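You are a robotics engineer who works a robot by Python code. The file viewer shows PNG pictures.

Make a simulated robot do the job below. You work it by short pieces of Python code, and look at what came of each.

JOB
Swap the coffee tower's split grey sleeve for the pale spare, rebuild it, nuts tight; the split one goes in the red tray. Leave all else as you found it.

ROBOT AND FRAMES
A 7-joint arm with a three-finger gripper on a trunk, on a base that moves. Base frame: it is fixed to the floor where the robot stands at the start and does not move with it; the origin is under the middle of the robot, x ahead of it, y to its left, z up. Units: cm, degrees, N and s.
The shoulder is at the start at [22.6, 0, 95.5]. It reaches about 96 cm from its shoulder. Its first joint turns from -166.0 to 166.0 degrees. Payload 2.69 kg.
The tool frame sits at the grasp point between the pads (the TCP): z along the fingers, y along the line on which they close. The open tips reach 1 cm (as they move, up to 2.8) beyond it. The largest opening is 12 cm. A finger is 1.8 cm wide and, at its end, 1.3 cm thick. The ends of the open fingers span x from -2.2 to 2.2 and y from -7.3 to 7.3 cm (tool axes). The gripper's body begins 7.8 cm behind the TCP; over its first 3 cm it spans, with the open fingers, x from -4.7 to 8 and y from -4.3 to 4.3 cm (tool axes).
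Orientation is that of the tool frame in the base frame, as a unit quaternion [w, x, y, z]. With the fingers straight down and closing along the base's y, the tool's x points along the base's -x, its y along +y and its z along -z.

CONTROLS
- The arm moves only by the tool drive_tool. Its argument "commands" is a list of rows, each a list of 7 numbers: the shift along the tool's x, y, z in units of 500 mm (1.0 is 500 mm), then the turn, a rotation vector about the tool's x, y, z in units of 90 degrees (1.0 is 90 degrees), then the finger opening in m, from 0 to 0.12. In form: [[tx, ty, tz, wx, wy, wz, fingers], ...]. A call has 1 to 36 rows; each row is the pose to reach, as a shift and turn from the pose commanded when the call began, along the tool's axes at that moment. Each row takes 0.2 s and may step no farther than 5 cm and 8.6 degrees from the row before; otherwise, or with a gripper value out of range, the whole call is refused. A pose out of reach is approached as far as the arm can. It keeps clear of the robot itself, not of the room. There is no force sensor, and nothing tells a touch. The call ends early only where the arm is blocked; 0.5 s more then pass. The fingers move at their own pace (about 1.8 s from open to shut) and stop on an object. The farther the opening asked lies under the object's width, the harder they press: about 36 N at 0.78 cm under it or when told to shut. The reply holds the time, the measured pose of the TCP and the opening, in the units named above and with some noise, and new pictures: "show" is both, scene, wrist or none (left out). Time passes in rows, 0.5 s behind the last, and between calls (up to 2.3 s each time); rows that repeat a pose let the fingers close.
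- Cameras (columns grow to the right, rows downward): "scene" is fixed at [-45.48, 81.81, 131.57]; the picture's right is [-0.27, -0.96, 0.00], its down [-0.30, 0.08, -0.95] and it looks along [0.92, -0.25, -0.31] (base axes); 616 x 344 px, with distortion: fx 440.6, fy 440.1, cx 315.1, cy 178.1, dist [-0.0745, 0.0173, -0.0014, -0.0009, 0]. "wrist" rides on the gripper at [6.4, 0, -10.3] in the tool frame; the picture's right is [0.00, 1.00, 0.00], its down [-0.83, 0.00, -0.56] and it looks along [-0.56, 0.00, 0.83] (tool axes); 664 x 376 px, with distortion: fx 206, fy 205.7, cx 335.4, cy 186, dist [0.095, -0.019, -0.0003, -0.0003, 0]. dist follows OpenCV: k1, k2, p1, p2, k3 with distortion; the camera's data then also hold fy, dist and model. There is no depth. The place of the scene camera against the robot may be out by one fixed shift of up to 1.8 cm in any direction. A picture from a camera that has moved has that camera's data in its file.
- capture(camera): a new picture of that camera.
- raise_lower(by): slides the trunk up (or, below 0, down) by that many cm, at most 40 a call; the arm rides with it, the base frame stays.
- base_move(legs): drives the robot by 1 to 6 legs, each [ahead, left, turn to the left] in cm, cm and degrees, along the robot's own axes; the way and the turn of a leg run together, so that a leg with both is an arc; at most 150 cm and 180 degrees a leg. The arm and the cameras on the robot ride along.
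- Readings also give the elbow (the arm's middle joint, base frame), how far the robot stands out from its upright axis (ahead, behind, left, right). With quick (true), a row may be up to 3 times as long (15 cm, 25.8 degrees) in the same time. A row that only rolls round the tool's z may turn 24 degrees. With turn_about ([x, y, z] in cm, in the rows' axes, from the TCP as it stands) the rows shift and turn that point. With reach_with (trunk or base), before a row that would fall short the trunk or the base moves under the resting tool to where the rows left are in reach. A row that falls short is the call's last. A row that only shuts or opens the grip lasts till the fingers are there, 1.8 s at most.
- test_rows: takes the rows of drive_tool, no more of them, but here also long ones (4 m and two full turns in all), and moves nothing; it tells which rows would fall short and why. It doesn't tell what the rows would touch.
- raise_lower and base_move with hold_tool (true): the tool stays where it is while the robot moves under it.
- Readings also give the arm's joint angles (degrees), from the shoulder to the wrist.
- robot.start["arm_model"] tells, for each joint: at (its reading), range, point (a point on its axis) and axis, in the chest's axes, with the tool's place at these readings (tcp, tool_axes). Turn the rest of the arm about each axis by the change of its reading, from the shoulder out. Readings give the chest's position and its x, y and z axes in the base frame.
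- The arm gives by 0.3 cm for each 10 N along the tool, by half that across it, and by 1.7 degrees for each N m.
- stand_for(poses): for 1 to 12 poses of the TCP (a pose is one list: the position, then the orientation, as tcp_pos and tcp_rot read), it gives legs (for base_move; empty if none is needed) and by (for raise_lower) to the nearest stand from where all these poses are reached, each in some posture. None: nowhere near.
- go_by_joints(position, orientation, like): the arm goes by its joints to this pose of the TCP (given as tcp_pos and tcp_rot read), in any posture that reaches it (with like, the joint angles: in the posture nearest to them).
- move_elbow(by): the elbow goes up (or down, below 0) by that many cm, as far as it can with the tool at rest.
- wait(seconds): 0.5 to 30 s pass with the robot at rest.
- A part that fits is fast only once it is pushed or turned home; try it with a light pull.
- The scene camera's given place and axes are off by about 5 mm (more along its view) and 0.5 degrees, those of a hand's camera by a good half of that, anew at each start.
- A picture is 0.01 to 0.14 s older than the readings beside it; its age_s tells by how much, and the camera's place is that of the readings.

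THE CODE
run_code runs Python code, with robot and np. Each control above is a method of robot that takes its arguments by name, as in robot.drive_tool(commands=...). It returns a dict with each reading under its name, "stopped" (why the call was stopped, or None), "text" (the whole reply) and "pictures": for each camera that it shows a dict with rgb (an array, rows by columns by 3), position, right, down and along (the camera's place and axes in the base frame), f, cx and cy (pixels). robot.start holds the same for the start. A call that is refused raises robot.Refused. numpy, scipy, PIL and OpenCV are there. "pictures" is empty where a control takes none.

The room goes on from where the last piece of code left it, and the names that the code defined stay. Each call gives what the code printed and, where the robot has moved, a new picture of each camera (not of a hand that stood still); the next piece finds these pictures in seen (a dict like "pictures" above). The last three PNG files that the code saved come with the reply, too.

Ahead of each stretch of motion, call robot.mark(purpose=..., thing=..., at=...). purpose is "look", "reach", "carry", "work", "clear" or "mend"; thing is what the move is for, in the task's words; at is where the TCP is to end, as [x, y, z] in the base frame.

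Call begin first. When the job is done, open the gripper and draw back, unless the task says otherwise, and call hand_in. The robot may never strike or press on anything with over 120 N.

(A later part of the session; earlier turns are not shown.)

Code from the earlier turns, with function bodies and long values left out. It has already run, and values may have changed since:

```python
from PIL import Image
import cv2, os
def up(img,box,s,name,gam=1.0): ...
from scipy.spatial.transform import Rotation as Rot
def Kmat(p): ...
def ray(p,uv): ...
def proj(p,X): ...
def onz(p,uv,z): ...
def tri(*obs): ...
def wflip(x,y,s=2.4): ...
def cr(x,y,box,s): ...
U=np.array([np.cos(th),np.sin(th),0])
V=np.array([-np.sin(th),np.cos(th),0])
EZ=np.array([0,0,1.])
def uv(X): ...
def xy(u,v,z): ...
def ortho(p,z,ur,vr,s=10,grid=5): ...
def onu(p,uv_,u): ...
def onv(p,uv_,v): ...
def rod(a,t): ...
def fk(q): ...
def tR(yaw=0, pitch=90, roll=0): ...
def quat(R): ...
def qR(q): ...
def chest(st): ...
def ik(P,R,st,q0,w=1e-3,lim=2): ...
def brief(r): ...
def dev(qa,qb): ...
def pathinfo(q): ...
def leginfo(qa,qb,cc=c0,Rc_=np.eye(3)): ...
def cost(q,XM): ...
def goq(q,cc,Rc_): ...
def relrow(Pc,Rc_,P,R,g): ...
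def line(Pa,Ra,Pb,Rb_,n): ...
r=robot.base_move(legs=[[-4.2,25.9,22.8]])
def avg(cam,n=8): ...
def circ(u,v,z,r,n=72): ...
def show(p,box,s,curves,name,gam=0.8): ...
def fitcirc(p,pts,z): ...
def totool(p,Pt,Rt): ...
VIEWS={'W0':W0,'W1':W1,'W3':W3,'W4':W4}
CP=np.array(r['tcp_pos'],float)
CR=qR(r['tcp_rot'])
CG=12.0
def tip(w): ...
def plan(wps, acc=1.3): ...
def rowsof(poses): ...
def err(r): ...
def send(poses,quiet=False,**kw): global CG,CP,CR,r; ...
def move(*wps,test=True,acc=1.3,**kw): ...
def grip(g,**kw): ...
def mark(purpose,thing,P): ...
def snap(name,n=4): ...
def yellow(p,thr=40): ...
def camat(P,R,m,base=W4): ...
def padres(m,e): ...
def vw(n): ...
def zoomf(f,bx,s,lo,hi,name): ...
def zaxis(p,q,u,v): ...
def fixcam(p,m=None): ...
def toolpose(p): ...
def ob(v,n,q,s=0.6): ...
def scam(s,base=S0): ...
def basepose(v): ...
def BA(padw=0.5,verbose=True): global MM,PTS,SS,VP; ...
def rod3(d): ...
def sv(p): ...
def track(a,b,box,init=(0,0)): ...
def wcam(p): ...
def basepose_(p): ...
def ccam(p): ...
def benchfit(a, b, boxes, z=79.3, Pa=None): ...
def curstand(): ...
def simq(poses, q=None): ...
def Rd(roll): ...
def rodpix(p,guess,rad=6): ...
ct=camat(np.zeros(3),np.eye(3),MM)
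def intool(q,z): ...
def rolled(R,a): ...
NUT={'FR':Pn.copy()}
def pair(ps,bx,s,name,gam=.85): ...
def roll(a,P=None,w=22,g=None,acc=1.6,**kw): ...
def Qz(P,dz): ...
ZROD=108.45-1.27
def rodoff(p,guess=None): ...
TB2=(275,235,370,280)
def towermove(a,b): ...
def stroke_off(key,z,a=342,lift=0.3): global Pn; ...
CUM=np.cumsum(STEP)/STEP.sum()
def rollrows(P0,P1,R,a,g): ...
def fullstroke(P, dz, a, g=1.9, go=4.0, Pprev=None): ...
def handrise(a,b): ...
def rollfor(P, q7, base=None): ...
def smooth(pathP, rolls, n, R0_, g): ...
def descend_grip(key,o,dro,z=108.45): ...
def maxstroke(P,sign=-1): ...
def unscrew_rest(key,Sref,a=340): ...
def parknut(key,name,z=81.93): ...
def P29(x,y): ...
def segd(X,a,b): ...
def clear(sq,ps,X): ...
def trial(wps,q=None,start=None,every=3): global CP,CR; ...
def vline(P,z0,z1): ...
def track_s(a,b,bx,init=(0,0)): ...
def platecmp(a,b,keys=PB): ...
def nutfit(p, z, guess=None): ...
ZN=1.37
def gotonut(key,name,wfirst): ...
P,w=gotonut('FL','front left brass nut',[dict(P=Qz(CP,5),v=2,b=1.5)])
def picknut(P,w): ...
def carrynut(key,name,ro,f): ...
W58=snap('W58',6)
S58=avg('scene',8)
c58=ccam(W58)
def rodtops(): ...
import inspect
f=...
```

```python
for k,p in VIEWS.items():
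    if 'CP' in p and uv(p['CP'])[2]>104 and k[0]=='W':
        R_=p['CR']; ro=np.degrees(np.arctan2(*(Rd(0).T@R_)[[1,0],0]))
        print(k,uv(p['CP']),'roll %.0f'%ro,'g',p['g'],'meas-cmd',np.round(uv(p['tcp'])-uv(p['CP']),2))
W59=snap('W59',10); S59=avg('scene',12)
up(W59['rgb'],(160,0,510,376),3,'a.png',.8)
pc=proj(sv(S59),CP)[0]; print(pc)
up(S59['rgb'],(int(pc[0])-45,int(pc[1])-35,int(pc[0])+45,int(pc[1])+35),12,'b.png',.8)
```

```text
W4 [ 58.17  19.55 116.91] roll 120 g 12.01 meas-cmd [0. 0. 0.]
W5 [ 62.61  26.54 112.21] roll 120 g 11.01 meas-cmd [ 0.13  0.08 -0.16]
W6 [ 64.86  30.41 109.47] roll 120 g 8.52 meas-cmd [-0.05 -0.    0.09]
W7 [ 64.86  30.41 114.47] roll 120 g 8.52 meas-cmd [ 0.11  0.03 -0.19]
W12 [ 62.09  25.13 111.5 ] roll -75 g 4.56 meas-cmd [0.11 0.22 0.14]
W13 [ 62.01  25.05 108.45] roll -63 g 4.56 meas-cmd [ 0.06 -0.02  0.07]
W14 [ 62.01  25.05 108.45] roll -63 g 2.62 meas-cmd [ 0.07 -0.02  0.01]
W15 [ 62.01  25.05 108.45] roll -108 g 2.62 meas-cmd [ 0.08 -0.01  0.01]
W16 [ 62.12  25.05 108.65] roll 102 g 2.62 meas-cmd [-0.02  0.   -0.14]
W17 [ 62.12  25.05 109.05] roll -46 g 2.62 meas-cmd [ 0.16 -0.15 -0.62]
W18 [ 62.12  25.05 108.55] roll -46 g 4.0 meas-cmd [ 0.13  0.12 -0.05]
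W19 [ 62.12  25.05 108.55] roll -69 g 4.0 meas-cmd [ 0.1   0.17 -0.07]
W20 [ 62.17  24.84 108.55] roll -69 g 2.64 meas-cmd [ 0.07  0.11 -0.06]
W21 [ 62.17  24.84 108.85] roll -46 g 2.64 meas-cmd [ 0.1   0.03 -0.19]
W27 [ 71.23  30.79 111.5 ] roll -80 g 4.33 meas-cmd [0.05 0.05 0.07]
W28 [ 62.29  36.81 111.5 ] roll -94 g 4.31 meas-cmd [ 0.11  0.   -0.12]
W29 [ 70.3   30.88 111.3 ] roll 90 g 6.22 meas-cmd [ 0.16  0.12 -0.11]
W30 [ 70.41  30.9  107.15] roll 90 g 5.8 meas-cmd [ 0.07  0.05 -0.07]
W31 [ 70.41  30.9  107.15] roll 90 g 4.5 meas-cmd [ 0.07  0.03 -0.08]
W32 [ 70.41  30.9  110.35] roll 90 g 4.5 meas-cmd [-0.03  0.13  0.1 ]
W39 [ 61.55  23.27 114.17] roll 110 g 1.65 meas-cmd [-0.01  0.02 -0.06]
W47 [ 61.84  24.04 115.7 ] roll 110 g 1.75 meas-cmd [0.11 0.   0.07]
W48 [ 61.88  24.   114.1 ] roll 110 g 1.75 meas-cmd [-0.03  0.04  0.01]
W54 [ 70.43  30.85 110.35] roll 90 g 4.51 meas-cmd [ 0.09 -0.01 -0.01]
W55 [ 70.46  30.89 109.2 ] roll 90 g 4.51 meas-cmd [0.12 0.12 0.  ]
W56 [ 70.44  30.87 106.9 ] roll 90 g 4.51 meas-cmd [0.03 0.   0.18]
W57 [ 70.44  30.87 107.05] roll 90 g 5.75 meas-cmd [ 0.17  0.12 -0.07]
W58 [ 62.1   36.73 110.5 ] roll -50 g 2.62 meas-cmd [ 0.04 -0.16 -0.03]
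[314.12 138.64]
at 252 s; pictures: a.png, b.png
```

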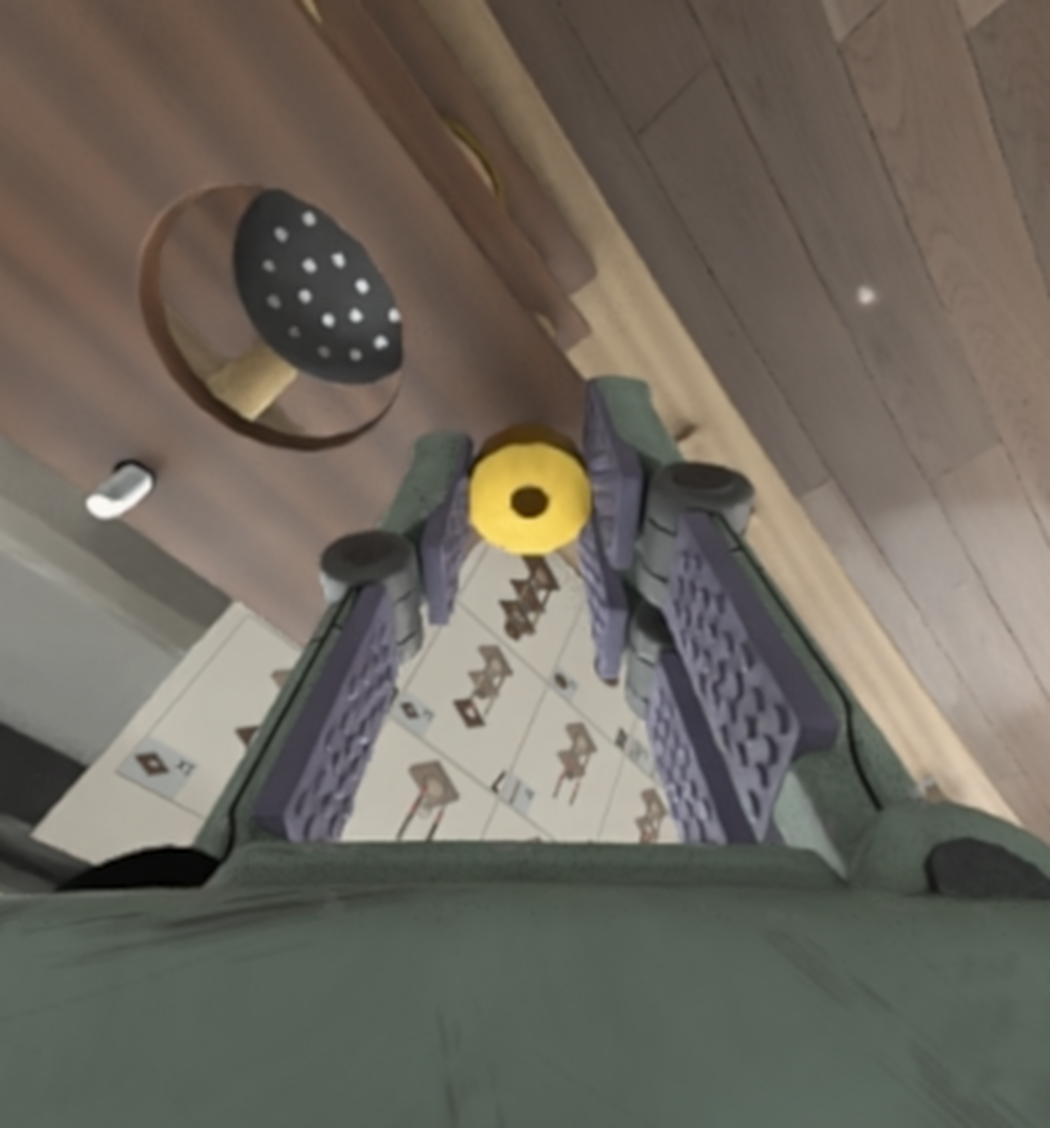

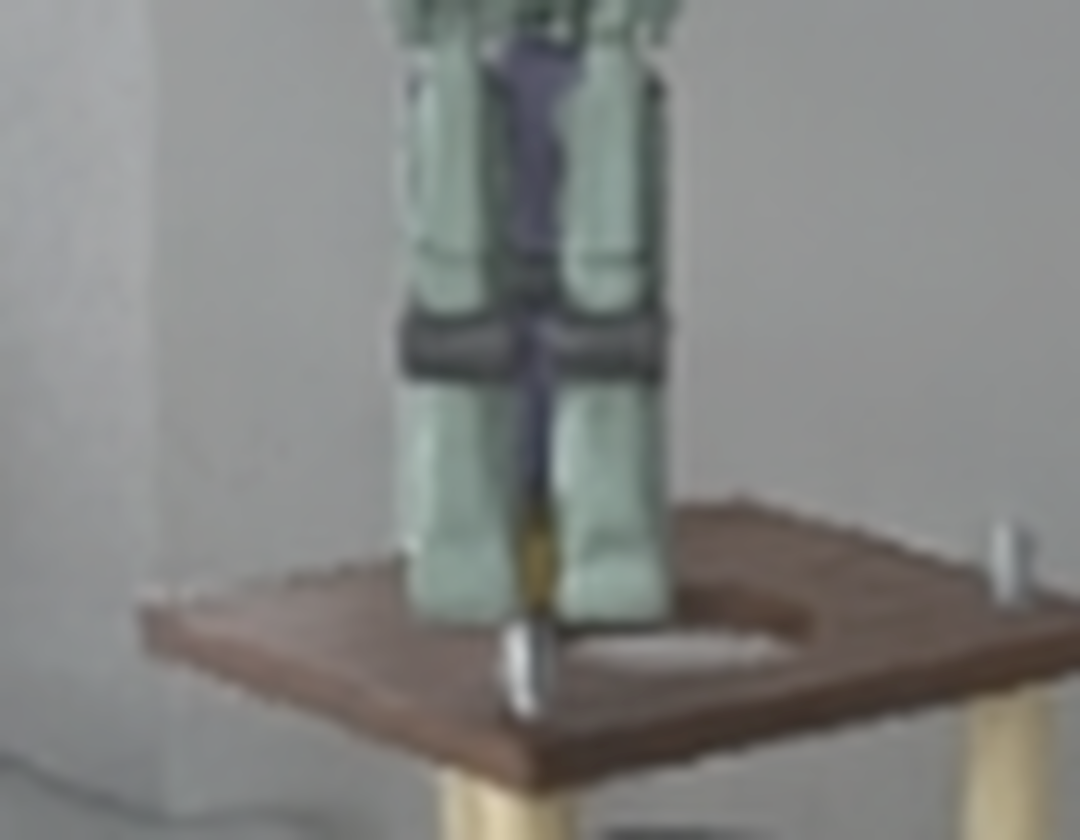

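```python
W28=VIEWS['W28']
def topdown(p,z,box,res,name=None,useR=None):
    # ortho view on plane z, with commanded position and measured rotation
    u0,u1,v0,v1=box
    uu=np.arange(u1,u0,-res); vv=np.arange(v1,v0,-res)
    Ug,Vg=np.meshgrid(uu,vv,indexing='ij')
    X=Ug[...,None]*U+Vg[...,None]*V+z*EZ+xy(0,0,0)
    c=ccam(p); q=proj(c,X.reshape(-1,3)).reshape(*Ug.shape,2).astype(np.float32)
    return cv2.remap(p['f32'],q[...,0],q[...,1],cv2.INTER_CUBIC)
ims=[]
for p in (W28,W59):
    ims.append(np.clip(topdown(p,105.5,(58,75,24,41),0.03),0,255))
ims2=[]
for p in (W28,W59):
    ims2.append(np.clip(topdown(p,107.03,(58,75,24,41),0.03),0,255))
im=np.vstack([np.hstack(ims),np.hstack(ims2)]); im=(255*(im/255)**.75).astype(np.uint8).copy()
n=ims[0].shape[0]
for i in (0,1):
    for j in (0,1):
        for k in ('B','FL','FR'):
            a=uv(NUT[k]); cv2.drawMarker(im,(int(j*n+(41-a[1])/.03),int(i*n+(75-a[0])/.03)),(255,0,0),cv2.MARKER_CROSS,14,1)
        cv2.circle(im,(int(j*n+(41-30.85)/.03),int(i*n+(75-65.2)/.03)),int(2.93/.03),(0,255,0),1)
Image.fromarray(im).save('a.png')
```

```text
at 252 s; pictures: a.png
```

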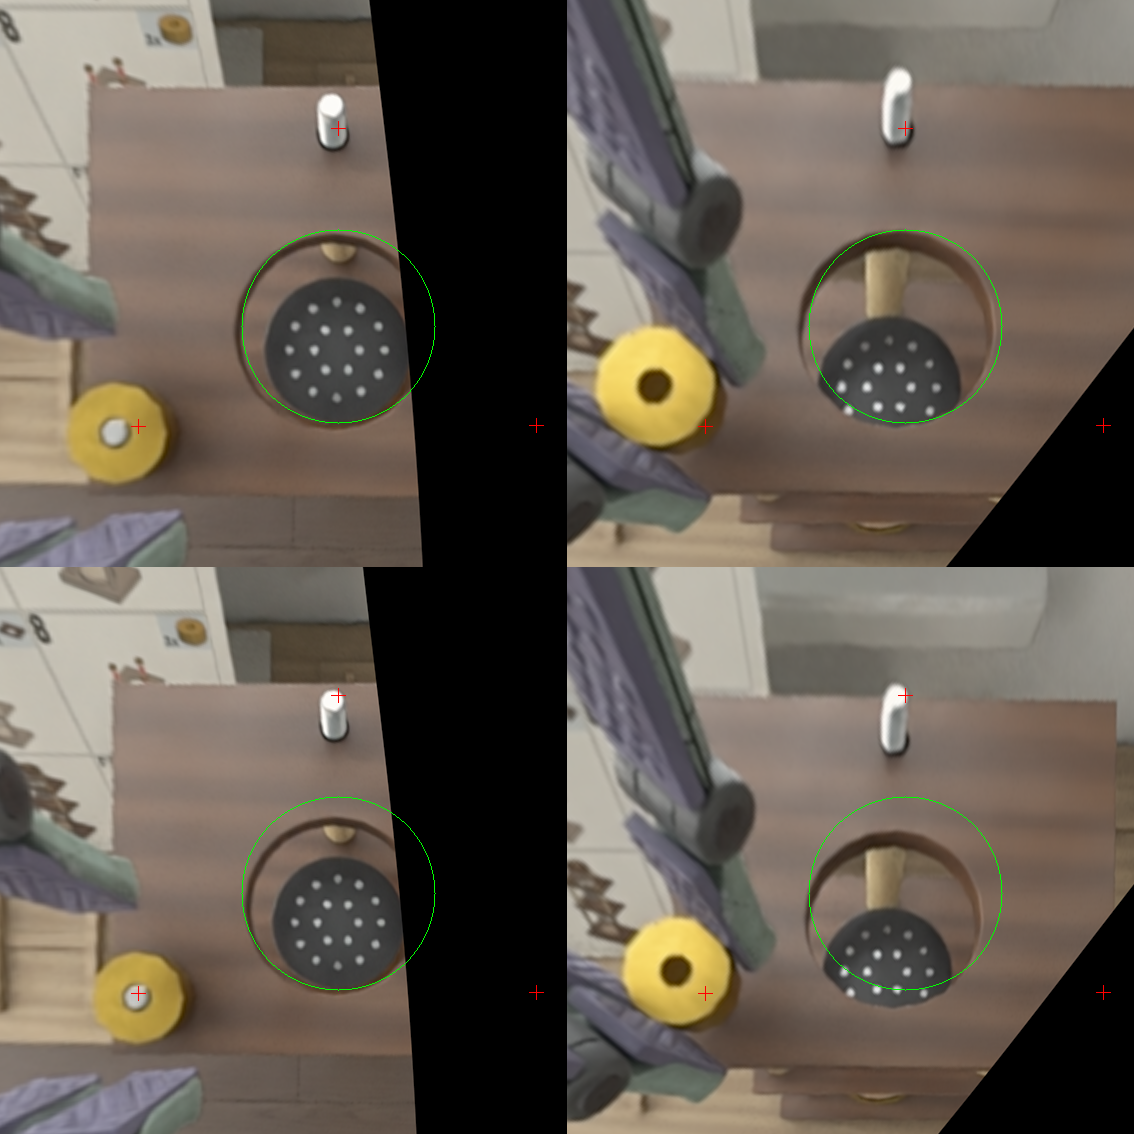

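```python
def meas(n=8):
    rs=[robot.capture(camera='wrist') for i in range(n)]
    P=np.mean([x['tcp_pos'] for x in rs],0); Rm=Rot.from_matrix([qR(x['tcp_rot']) for x in rs]).mean().as_matrix()
    return np.round(uv(P),3), np.round(uv(P)-uv(CP),3), np.round(np.degrees(Rot.from_matrix(CR.T@Rm).as_rotvec()),2)
try: print(meas())
except Exception as e: print('no',e, robot.capture(camera='wrist').keys())
mark('carry','front-left nut, onto its rod',xy(62.12,36.83,108.85))
move(dict(P=xy(62.12,36.83,110.1),v=0.3),test=False)
try: print(meas())
except Exception as e: print('no',e)
W60=snap('W60',6); S60=avg('scene',10)
print(nutfit(W60,ZN))
im=np.hstack([np.clip(topdown(p,105.5,(58,75,24,41),0.03),0,255) for p in (W28,W60)]); im=(255*(im/255)**.75).astype(np.uint8).copy()
for j in (0,1):
    for k in ('B','FL','FR'):
        a=uv(NUT[k]); cv2.drawMarker(im,(int(j*n+(41-a[1])/.03),int((75-a[0])/.03)),(255,0,0),cv2.MARKER_CROSS,14,1)
    cv2.circle(im,(int(j*n+(41-30.85)/.03),int((75-65.2)/.03)),int(2.93/.03),(0,255,0),1)
Image.fromarray(im).save('a.png')
up(S60['rgb'],(int(pc[0])-45,int(pc[1])-35,int(pc[0])+45,int(pc[1])+35),12,'b.png',.8)
```

```text
no 'tcp_pos' dict_keys(['stopped', 'text', 'taken', 'pictures'])
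t252.9 n2 at [ 62.12  36.83 110.1 ] dp [ 0.05 -0.04  0.02] dr [-0.17  0.2   0.11] g 2.62 q [  45  116  -62  104  -57  108 -160] elb [ 48.   6. 121.] trunk 0.0
no 'tcp_pos'
(array([-0.17,  0.03]), np.float64(1.33), 10.6, 0.011)
at 253 s; pictures: scene, wrist, a.png, b.png
```

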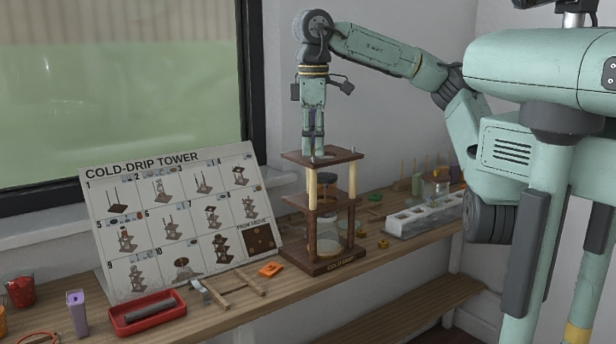

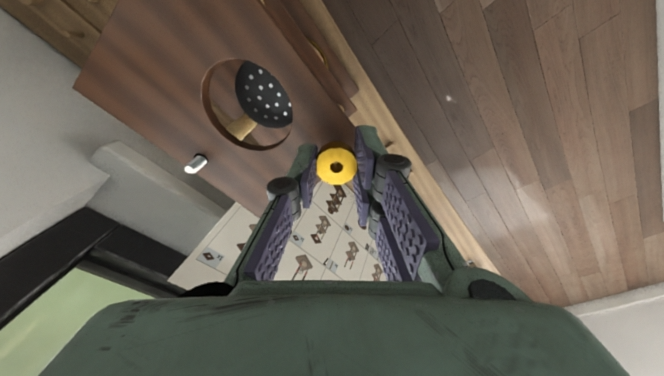

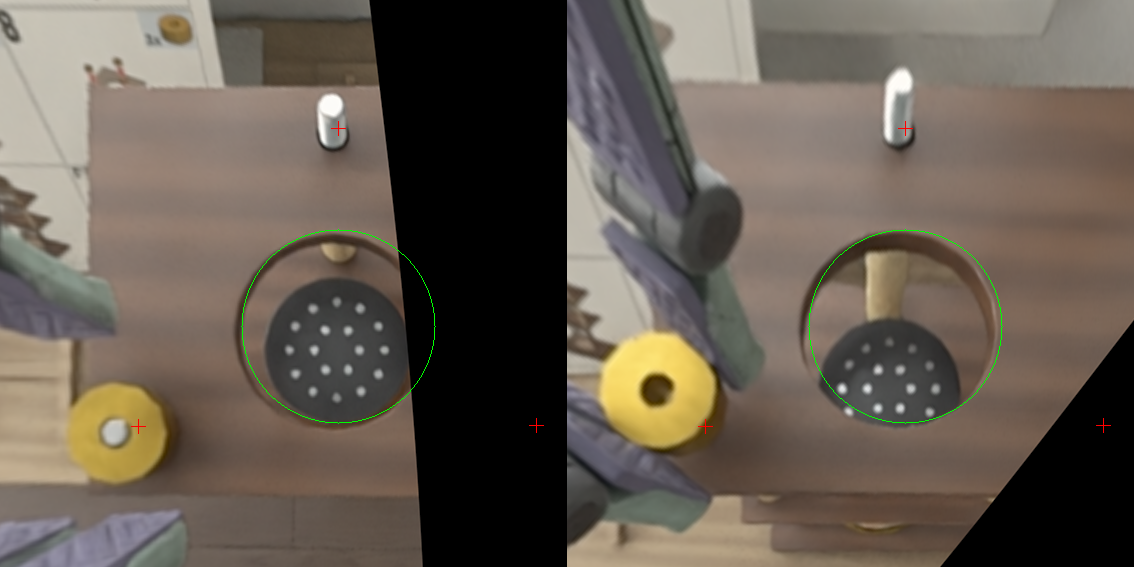

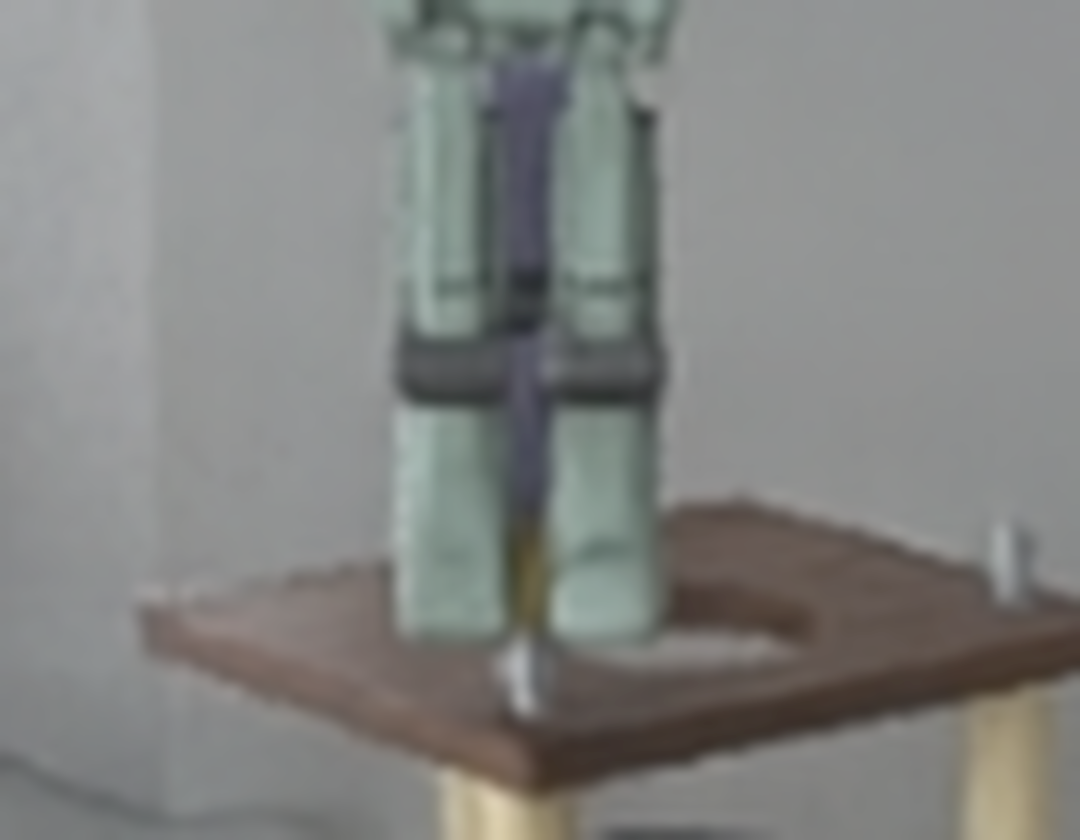

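```python
move(dict(P=xy(62.12,36.83,109.4),v=0.3),test=False)
W61=snap('W61',6); S61=avg('scene',10)
print(nutfit(W61,ZN), 'rise',handrise(S60,S61),'tower',towermove(S60,S61))
pair([W60,W61],(295,130,375,210),7,'a.png',.7)
up(S61['rgb'],(int(pc[0])-45,int(pc[1])-35,int(pc[0])+45,int(pc[1])+35),12,'b.png',.8)
```

```text
t253.7 n3 at [ 62.12  36.83 109.4 ] dp [ 0.16 -0.04 -0.06] dr [-0.28  0.17  0.05] g 2.62 q [  46  115  -62  104  -57  108 -159] elb [ 48.   6. 120.] trunk 0.0
(array([-0.18,  0.04]), np.float64(1.326), 11.3, 0.006) rise -0.67 tower [-0.01  0.01]
at 254 s; pictures: scene, wrist, a.png, b.png
```

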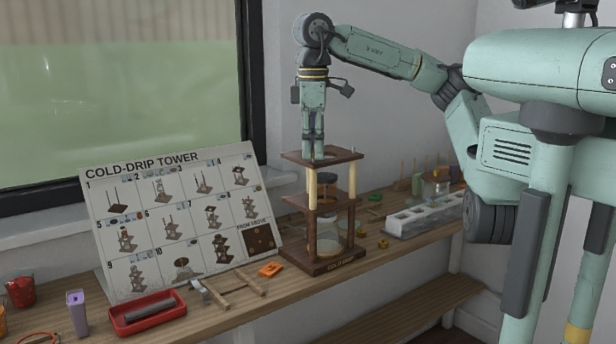

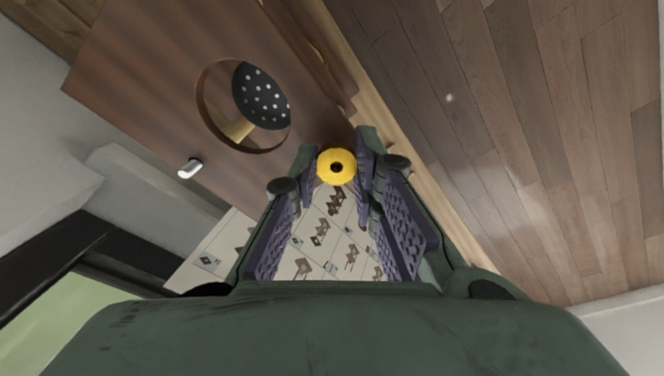

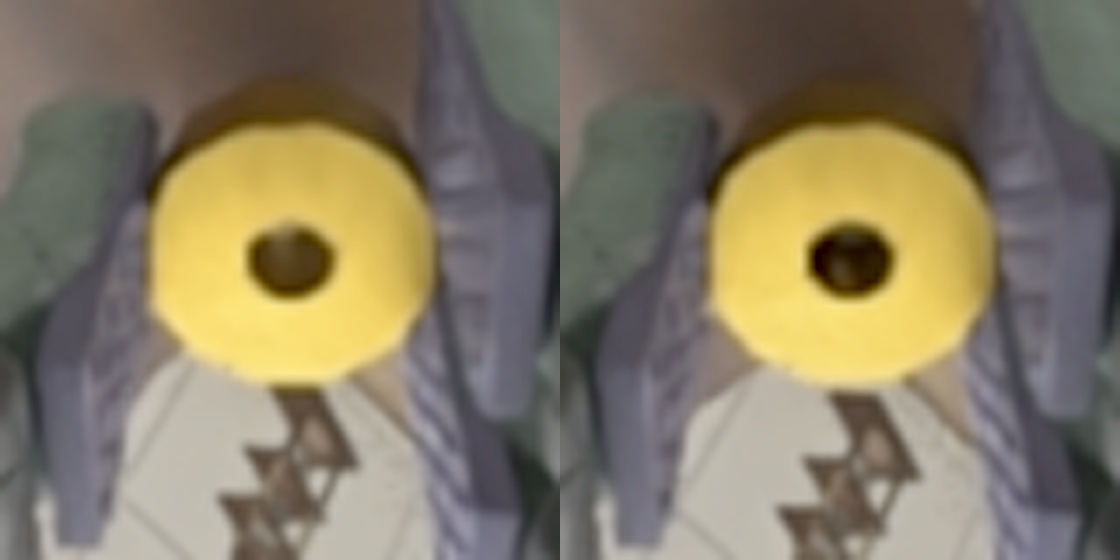

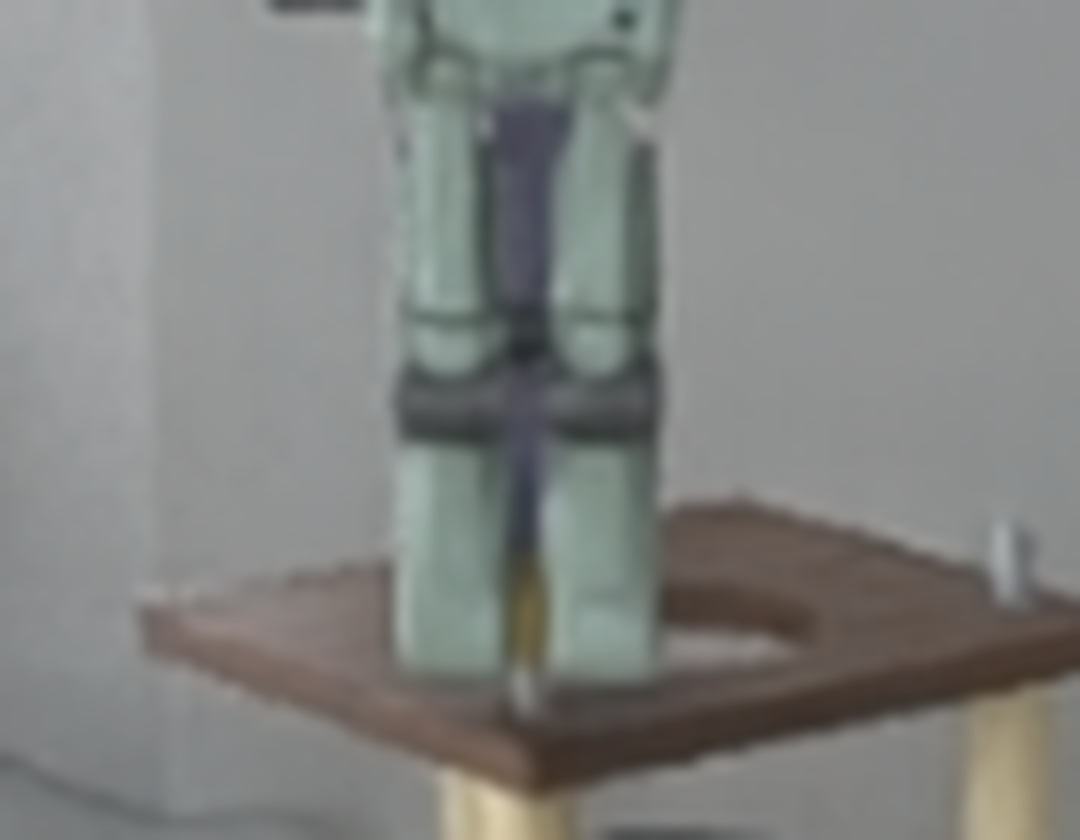

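```python
move(dict(P=xy(62.11,36.82,108.6),v=0.3),test=False)
W62=snap('W62',6); S62=avg('scene',10)
print(nutfit(W62,ZN), 'rise',handrise(S60,S62),'tower',towermove(S60,S62))
pair([W61,W62,VIEWS['W14']],(305,140,365,200),7,'a.png',.7)
up(S62['rgb'],(int(pc[0])-45,int(pc[1])-35,int(pc[0])+45,int(pc[1])+35),12,'b.png',.8)
```

```text
t254.6 n3 at [ 62.11  36.82 108.6 ] dp [0.05 0.15 0.18] dr [-0.14  0.08  0.05] g 2.62 q [  46  114  -63  105  -58  107 -159] elb [ 48.   6. 120.] trunk 0.0
(array([-0.17,  0.03]), np.float64(1.329), 9.8, 0.014) rise 0.051 tower [-0.01  0.02]
at 255 s; pictures: scene, wrist, a.png, b.png
```

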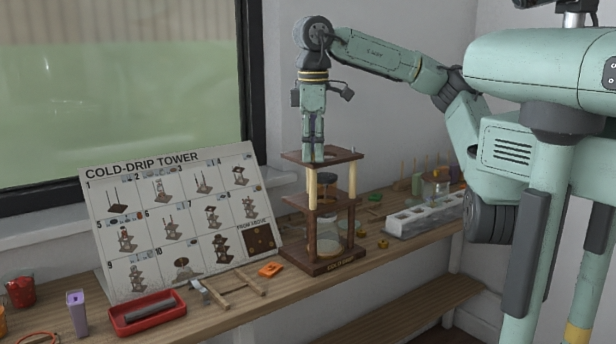

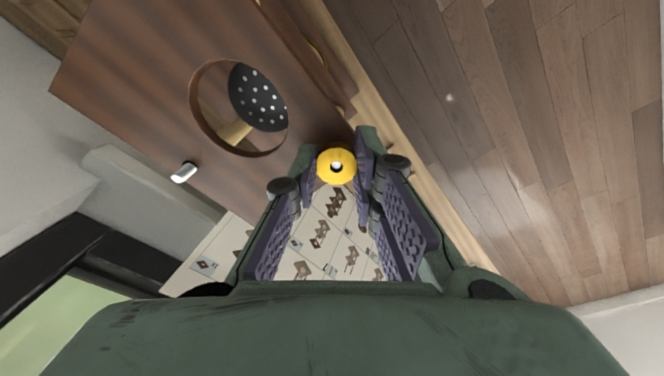

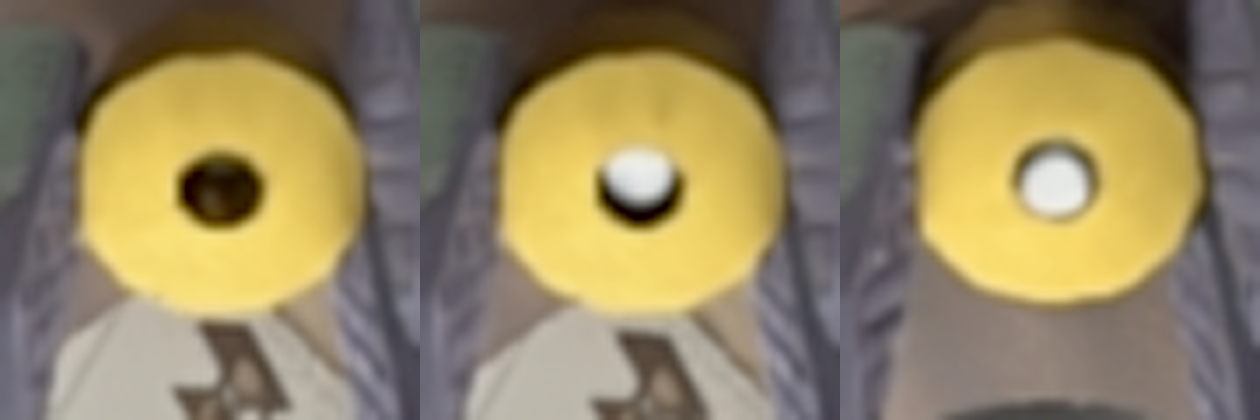

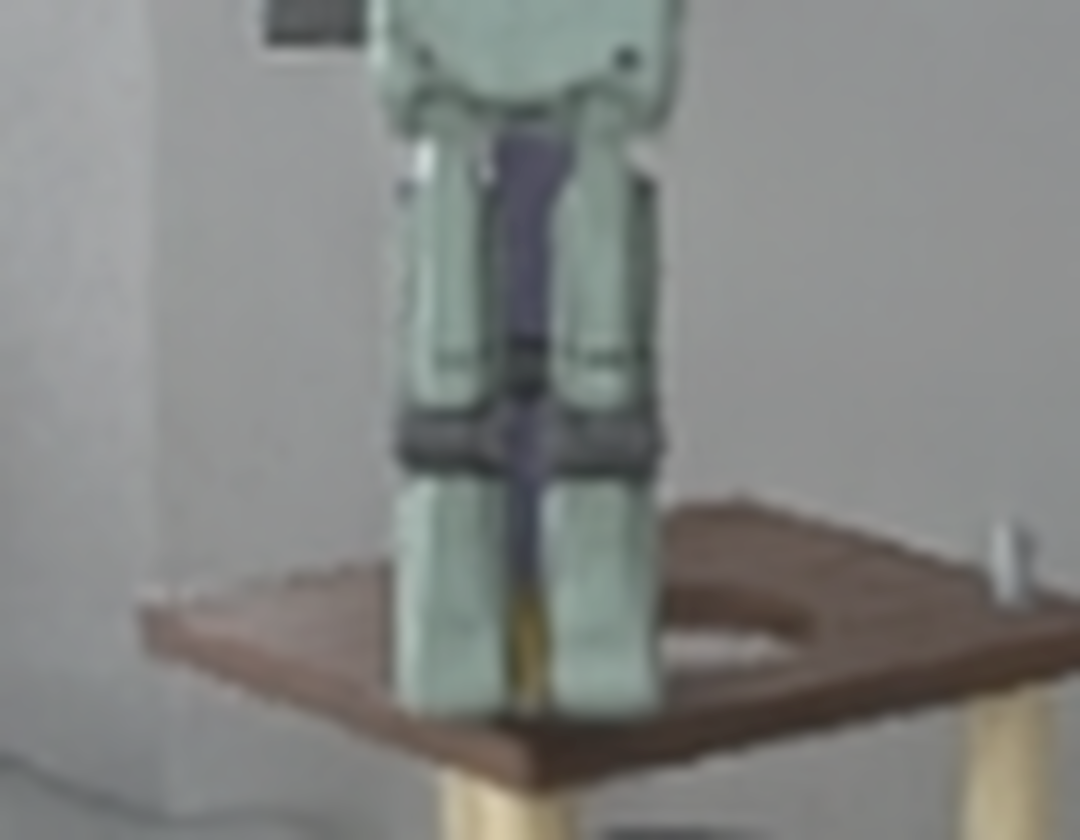

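```python
C=xy(62.19,36.87,108.6)
a=maxstroke(CP,+1); print(a); a=min(a,328)
mark('work','screw the front-left nut down',Qz(C,-0.1))
def firststroke(C,off,a,z0,z1,g=1.9):
    rows=[]; P0=CP.copy(); e0=P0-(C-CR@np.array([off[0],off[1],0])); e0[2]=0
    for s in CUM:
        R_=rolled(CR,a*s); P=C-R_@np.array([off[0],off[1],0])+e0*max(0,1-4*s); P[2]=z0+(z1-z0)*s; rows.append((P,R_,g))
    return send(rows)
firststroke(C,(-0.10,0),a,108.6,108.53)
W63=snap('W63',6); S63=avg('scene',10)
def rp(w): 
    q=rodpix(w,(335.5,166),7); return np.round(rodpix(w,q+.5,7),2)
print(nutfit(W63,ZN),'rod',rp(W62),rp(W63),rp(VIEWS['W14']),'tower',towermove(S60,S63))
pair([W62,W63,VIEWS['W14']],(305,140,365,200),7,'a.png',.7)
```

```text
336
t258.2 n16 at [ 62.18  36.77 108.53] dp [-0.05  0.02  0.24] dr [-0.16  0.04  0.06] g 2.62 q [ 49 121 -66 105 -54 102 165] elb [ 46.   6. 123.] trunk 0.0
(array([-0.17,  0.03]), np.float64(1.314), 10.7, 0.006) rod [335.87 164.26] [335.86 164.96] [335.34 166.14] tower [-0.01  0.03]
at 258 s; pictures: scene, wrist, a.png
```

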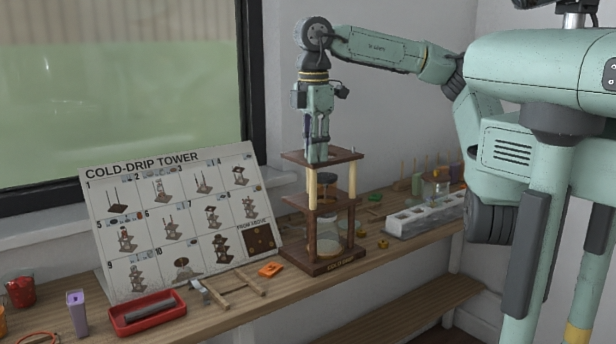

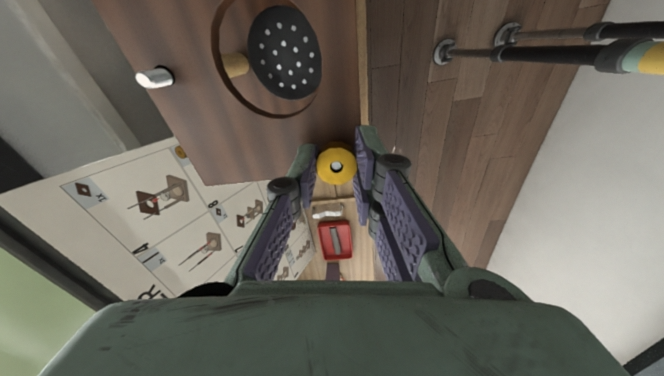

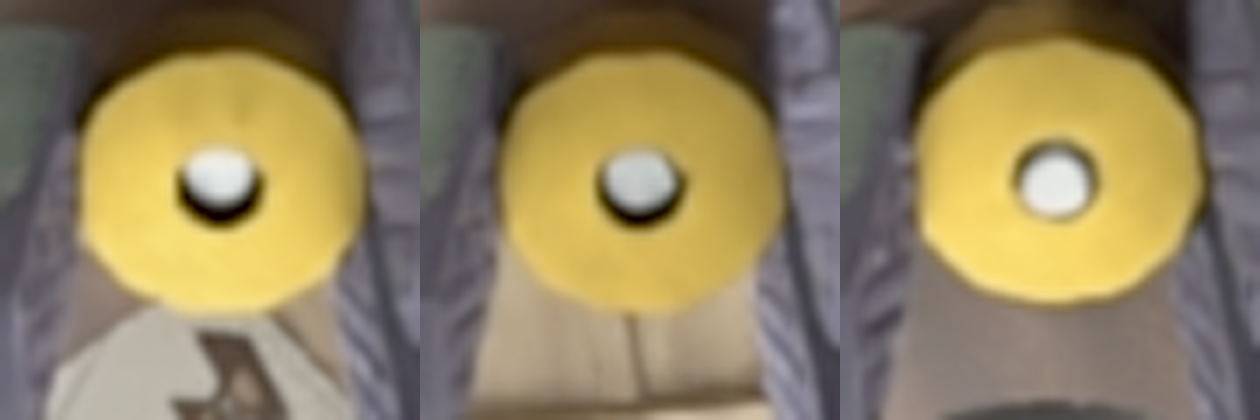

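```python
def prot(w):
    f=nutfit(w,ZN); c=proj(ct,[f[0][0],f[0][1],ZN])[0]; q=rp(w); return np.round(f[0],2),f[1],f[2],f[3],'rod-nut px',np.round(q-c,2)
for k in ('W14','W15','W16','W17','W20','W21','W62','W63'): print(k,prot(VIEWS[k]))
C=xy(62.19,36.85,108.68)
print(maxstroke(CP,-1))
fullstroke(C,-0.09,338,Pprev=Qz(CP,0.1))
W64=snap('W64',6); print(prot(W64))
S64=avg('scene',8); print(towermove(S60,S64))
```

```text
W14 (array([-0.03, -0.02]), np.float64(1.331), 2.5, 0.018, 'rod-nut px', array([0.04, 0.78]))
W15 (array([-0.04, -0.01]), np.float64(1.321), 3.8, 0.021, 'rod-nut px', array([-0.04,  0.46]))
W16 (array([-0.02, -0.01]), np.float64(1.306), 3.3, 0.017, 'rod-nut px', array([-0.58, -3.79]))
W17 (array([-0.06, -0.  ]), np.float64(1.322), 3.4, 0.02, 'rod-nut px', array([ 0.03, -0.23]))
W20 (array([-0.02,  0.06]), np.float64(1.326), -1.9, 0.013, 'rod-nut px', array([ 0.2 , -0.09]))
W21 (array([-0.03,  0.07]), np.float64(1.321), -0.8, 0.013, 'rod-nut px', array([ 0.17, -0.85]))
W62 (array([-0.17,  0.03]), np.float64(1.329), 9.8, 0.014, 'rod-nut px', array([-0.11, -2.97]))
W63 (array([-0.17,  0.03]), np.float64(1.314), 10.7, 0.006, 'rod-nut px', array([-0.21, -2.28]))
342
t266.9 n35 at [ 62.19  36.85 108.59] dp [ 0.15  0.03 -0.06] dr [ 0.    0.   -0.26] g 2.65 q [ 50 122 -67 106 -52 100 164] elb [ 46.   6. 124.] trunk 0.0
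(array([-0.12,  0.05]), np.float64(1.333), -9.0, 0.01, 'rod-nut px', array([ 0.32, -0.82]))
[0.   0.02]
at 267 s; pictures: scene, wrist
```

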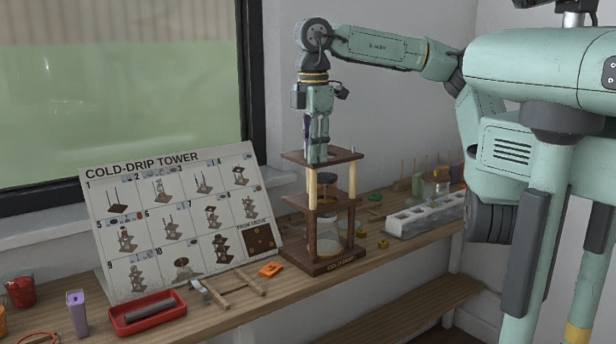

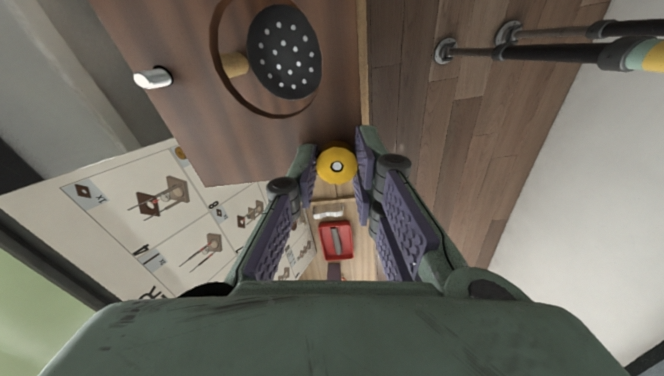

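```python
C=xy(62.19,36.85,108.6)
fullstroke(C,-0.09,338,Pprev=CP.copy())
W65=snap('W65',6); print(prot(W65))
S65=avg('scene',8); print(towermove(S60,S65))
pair([W63,W64,W65,VIEWS['W14']],(310,143,360,193),6,'a.png',.7)
```

```text
t275.5 n35 at [ 62.19  36.85 108.51] dp [ 0.13  0.11 -0.02] dr [-0.1  -0.06 -0.1 ] g 2.59 q [ 50 122 -67 106 -52 100 164] elb [ 46.   6. 124.] trunk 0.0
(array([-0.13,  0.04]), np.float64(1.323), -0.6, 0.018, 'rod-nut px', array([-0.24, -0.13]))
[0.01 0.01]
at 275 s; pictures: scene, wrist, a.png
```

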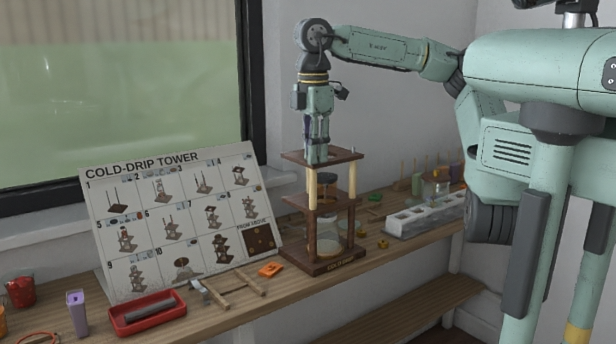

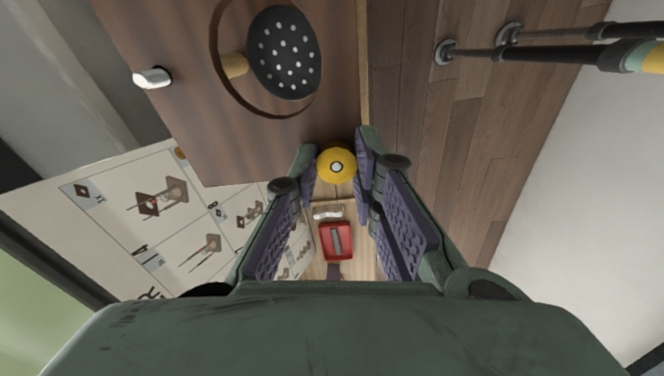

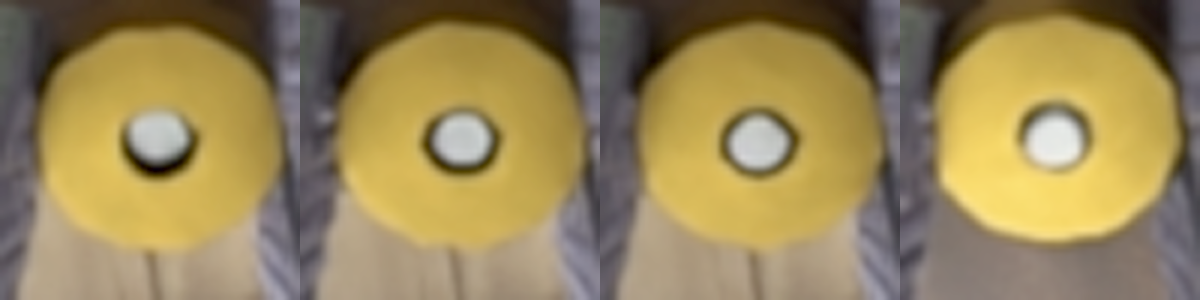

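```python
def partstroke(P,dz,back,a,g=1.9,go=4.0):
    rows=[(CP.copy(),CR,CG),(CP.copy(),CR,go)]+rollrows(CP.copy(),P,CR,-back,go); Rb_=rows[-1][1]
    rows+=[(P,Rb_,g)]
    n_=int(np.ceil(a/23.0))+1; v=np.ones(n_); v[0]=.45; v[-1]=.4
    if n_>4: v[1]=.8; v[-2]=.75
    while (v/v.sum()*a).max()>23.9: v=np.r_[v[:2],1,v[2:]]
    s=np.cumsum(v)/v.sum()
    rows+=[(Qz(P,dz*t),rolled(Rb_,a*t),g) for t in s]
    return send(rows)
C=xy(62.23,36.90,108.55)
partstroke(C,-0.07,338,280)
W66=snap('W66',6); print(prot(W66))
S66=avg('scene',8); print(towermove(S60,S66))
pair([W65,W66,VIEWS['W14']],(310,143,360,193),7,'a.png',.7)
```

```text
t283.9 n33 at [ 62.23  36.9  108.48] dp [ 0.01  0.17 -0.08] dr [ 0.06  0.1  -0.29] g 2.66 q [ 47 117 -65 106 -56 104 110] elb [ 47.   6. 121.] trunk 0.0
(array([-0.04,  0.06]), np.float64(1.319), 5.1, 0.01, 'rod-nut px', array([-0.15, -0.19]))
[0.02 0.01]
at 284 s; pictures: scene, wrist, a.png
```

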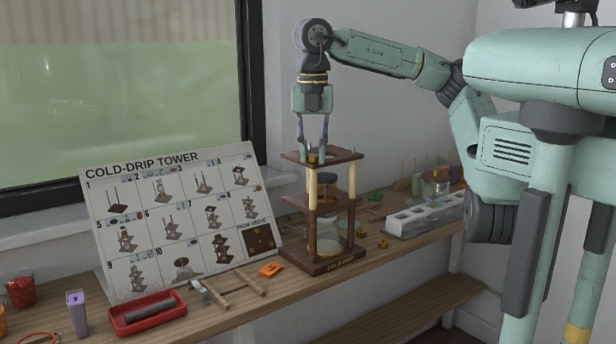

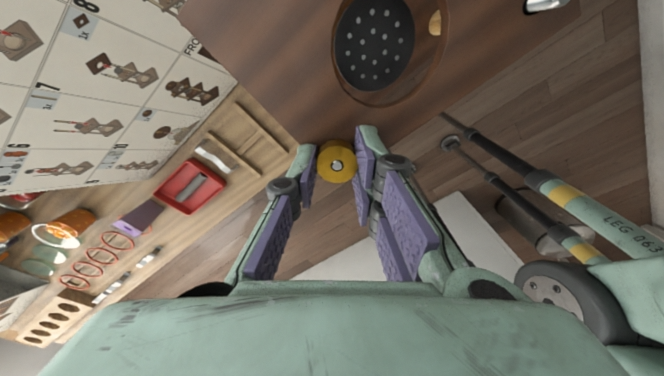

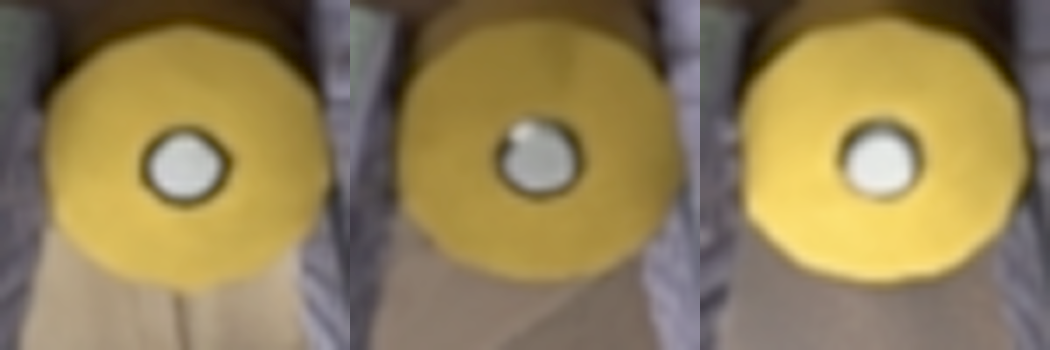

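```python
def turnrows(a,dz=0):
    n_=max(2,int(np.ceil(abs(a)/12))); s=(np.arange(n_)+1)/n_
    return [(Qz(CP,dz*t),rolled(CR,a*t),CG) for t in s]
def state(ref,n=6):
    w=snap('tmp',n); s=avg('scene',8); p=prot(w); tm=towermove(ref,s); print(p,'tower',tm); return w,s,p,tm
ph0=5.1
for a in (29,29):
    send(turnrows(a,-0.008))
    w,s,p,tm=state(S60)
    lag=((ph0-p[2]+15)%30)-15; print('lag',lag)
    if lag>4 or np.abs(tm).max()>0.15 or err(r)[1][2]<-0.7: break
W67,S67=w,s
pair([W66,W67,VIEWS['W14']],(310,143,360,193),7,'a.png',.7)
```

```text
t285.4 n3 at [ 62.23  36.9  108.47] dp [ 0.04  0.13 -0.08] dr [0.08 0.08 0.04] g 2.66 q [ 48 118 -65 106 -55 103 138] elb [ 47.   6. 122.] trunk 0.0
(array([-0.04,  0.06]), np.float64(1.313), 4.3, 0.008, 'rod-nut px', array([0.06, 0.15])) tower [0.01 0.01]
lag 0.8000000000000007
t286.8 n3 at [ 62.23  36.9  108.46] dp [ 0.03 -0.04 -0.03] dr [-0.1  -0.06  0.15] g 2.66 q [ 49 120 -67 106 -54 101 165] elb [ 46.   6. 123.] trunk 0.0
(array([-0.04,  0.06]), np.float64(1.315), 5.7, 0.014, 'rod-nut px', array([0.21, 0.29])) tower [-0.01  0.01]
lag -0.6000000000000014
at 287 s; pictures: scene, wrist, a.png
```

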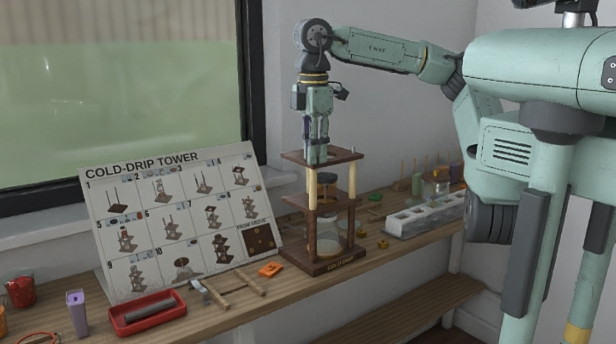

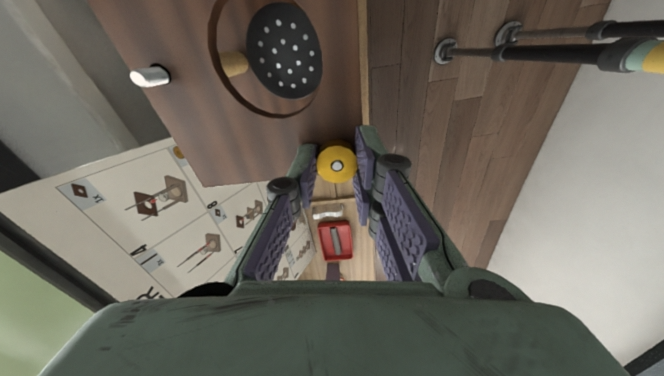

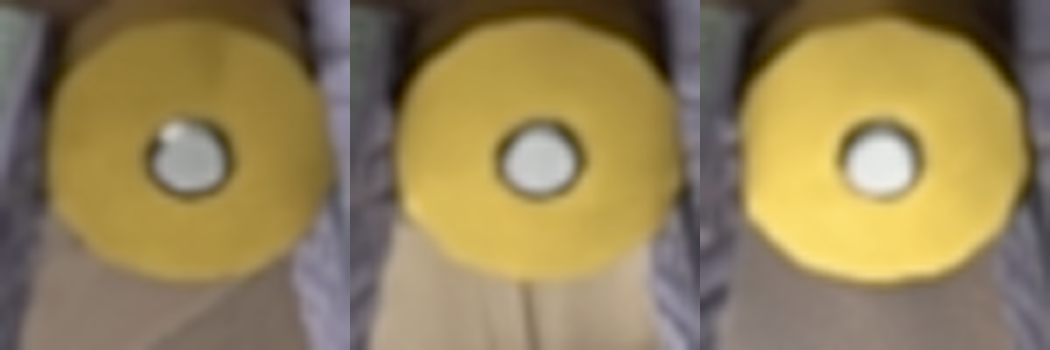

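```python
C=xy(62.23,36.90,108.5)
partstroke(C,-0.01,300,45,g=2.35)
w,s,p,tm=state(S60); ph0=p[2]; tot=1342+45; print('expected phase',(5.2+300+15)%30-15)
for i in range(10):
    send(turnrows(22,-0.004)); tot+=22
    w,s,p,tm=state(S60)
    lag=((ph0-p[2]+6)%30)-6; print(tot,'lag',round(lag,1))
    if lag>4 or np.abs(tm).max()>0.15 or err(r)[1][2]<-0.7: break
W68,S68=w,s
pair([W67,W68,VIEWS['W14']],(310,143,360,193),7,'a.png',.7)
```

```text
t292.8 n23 at [ 62.23  36.9  108.49] dp [ 0.03 -0.    0.24] dr [-0.26 -0.02  0.09] g 2.66 q [ 48 119 -65 105 -55 103 -89] elb [ 47.   6. 122.] trunk 0.0
(array([0.15, 0.05]), np.float64(1.299), 3.6, 0.013, 'rod-nut px', array([0.08, 0.35])) tower [-0.02  0.02]
expected phase 5.199999999999989
t293.6 n2 at [ 62.23  36.9  108.49] dp [0.01 0.02 0.22] dr [-0.19  0.13  0.19] g 2.66 q [ 47 117 -64 106 -56 105 -65] elb [ 48.   6. 121.] trunk 0.0
(array([0.14, 0.04]), np.float64(1.294), 2.9, 0.013, 'rod-nut px', array([ 0.7 , -2.54])) tower [0.01 0.  ]
1409 lag 0.7
t294.4 n2 at [ 62.23  36.9  108.48] dp [0.   0.05 0.22] dr [-0.08  0.08  0.15] g 2.66 q [ 47 118 -65 106 -56 104 -44] elb [ 47.   6. 122.] trunk 0.0
(array([0.11, 0.04]), np.float64(1.294), 2.5, 0.013, 'rod-nut px', array([ 0.3 , -4.06])) tower [-0.01  0.02]
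1431 lag 1.1
t295.1 n2 at [ 62.23  36.9  108.48] dp [-0.03  0.25  0.32] dr [-0.22  0.13  0.28] g 2.61 q [ 48 119 -66 106 -54 103 -23] elb [ 47.   6. 122.] trunk 0.0
(array([0.02, 0.  ]), np.float64(1.293), -1.9, 0.016, 'rod-nut px', array([-0.25, -4.  ])) tower [0.   0.02]
1453 lag 5.5
at 295 s; pictures: scene, wrist, a.png
```

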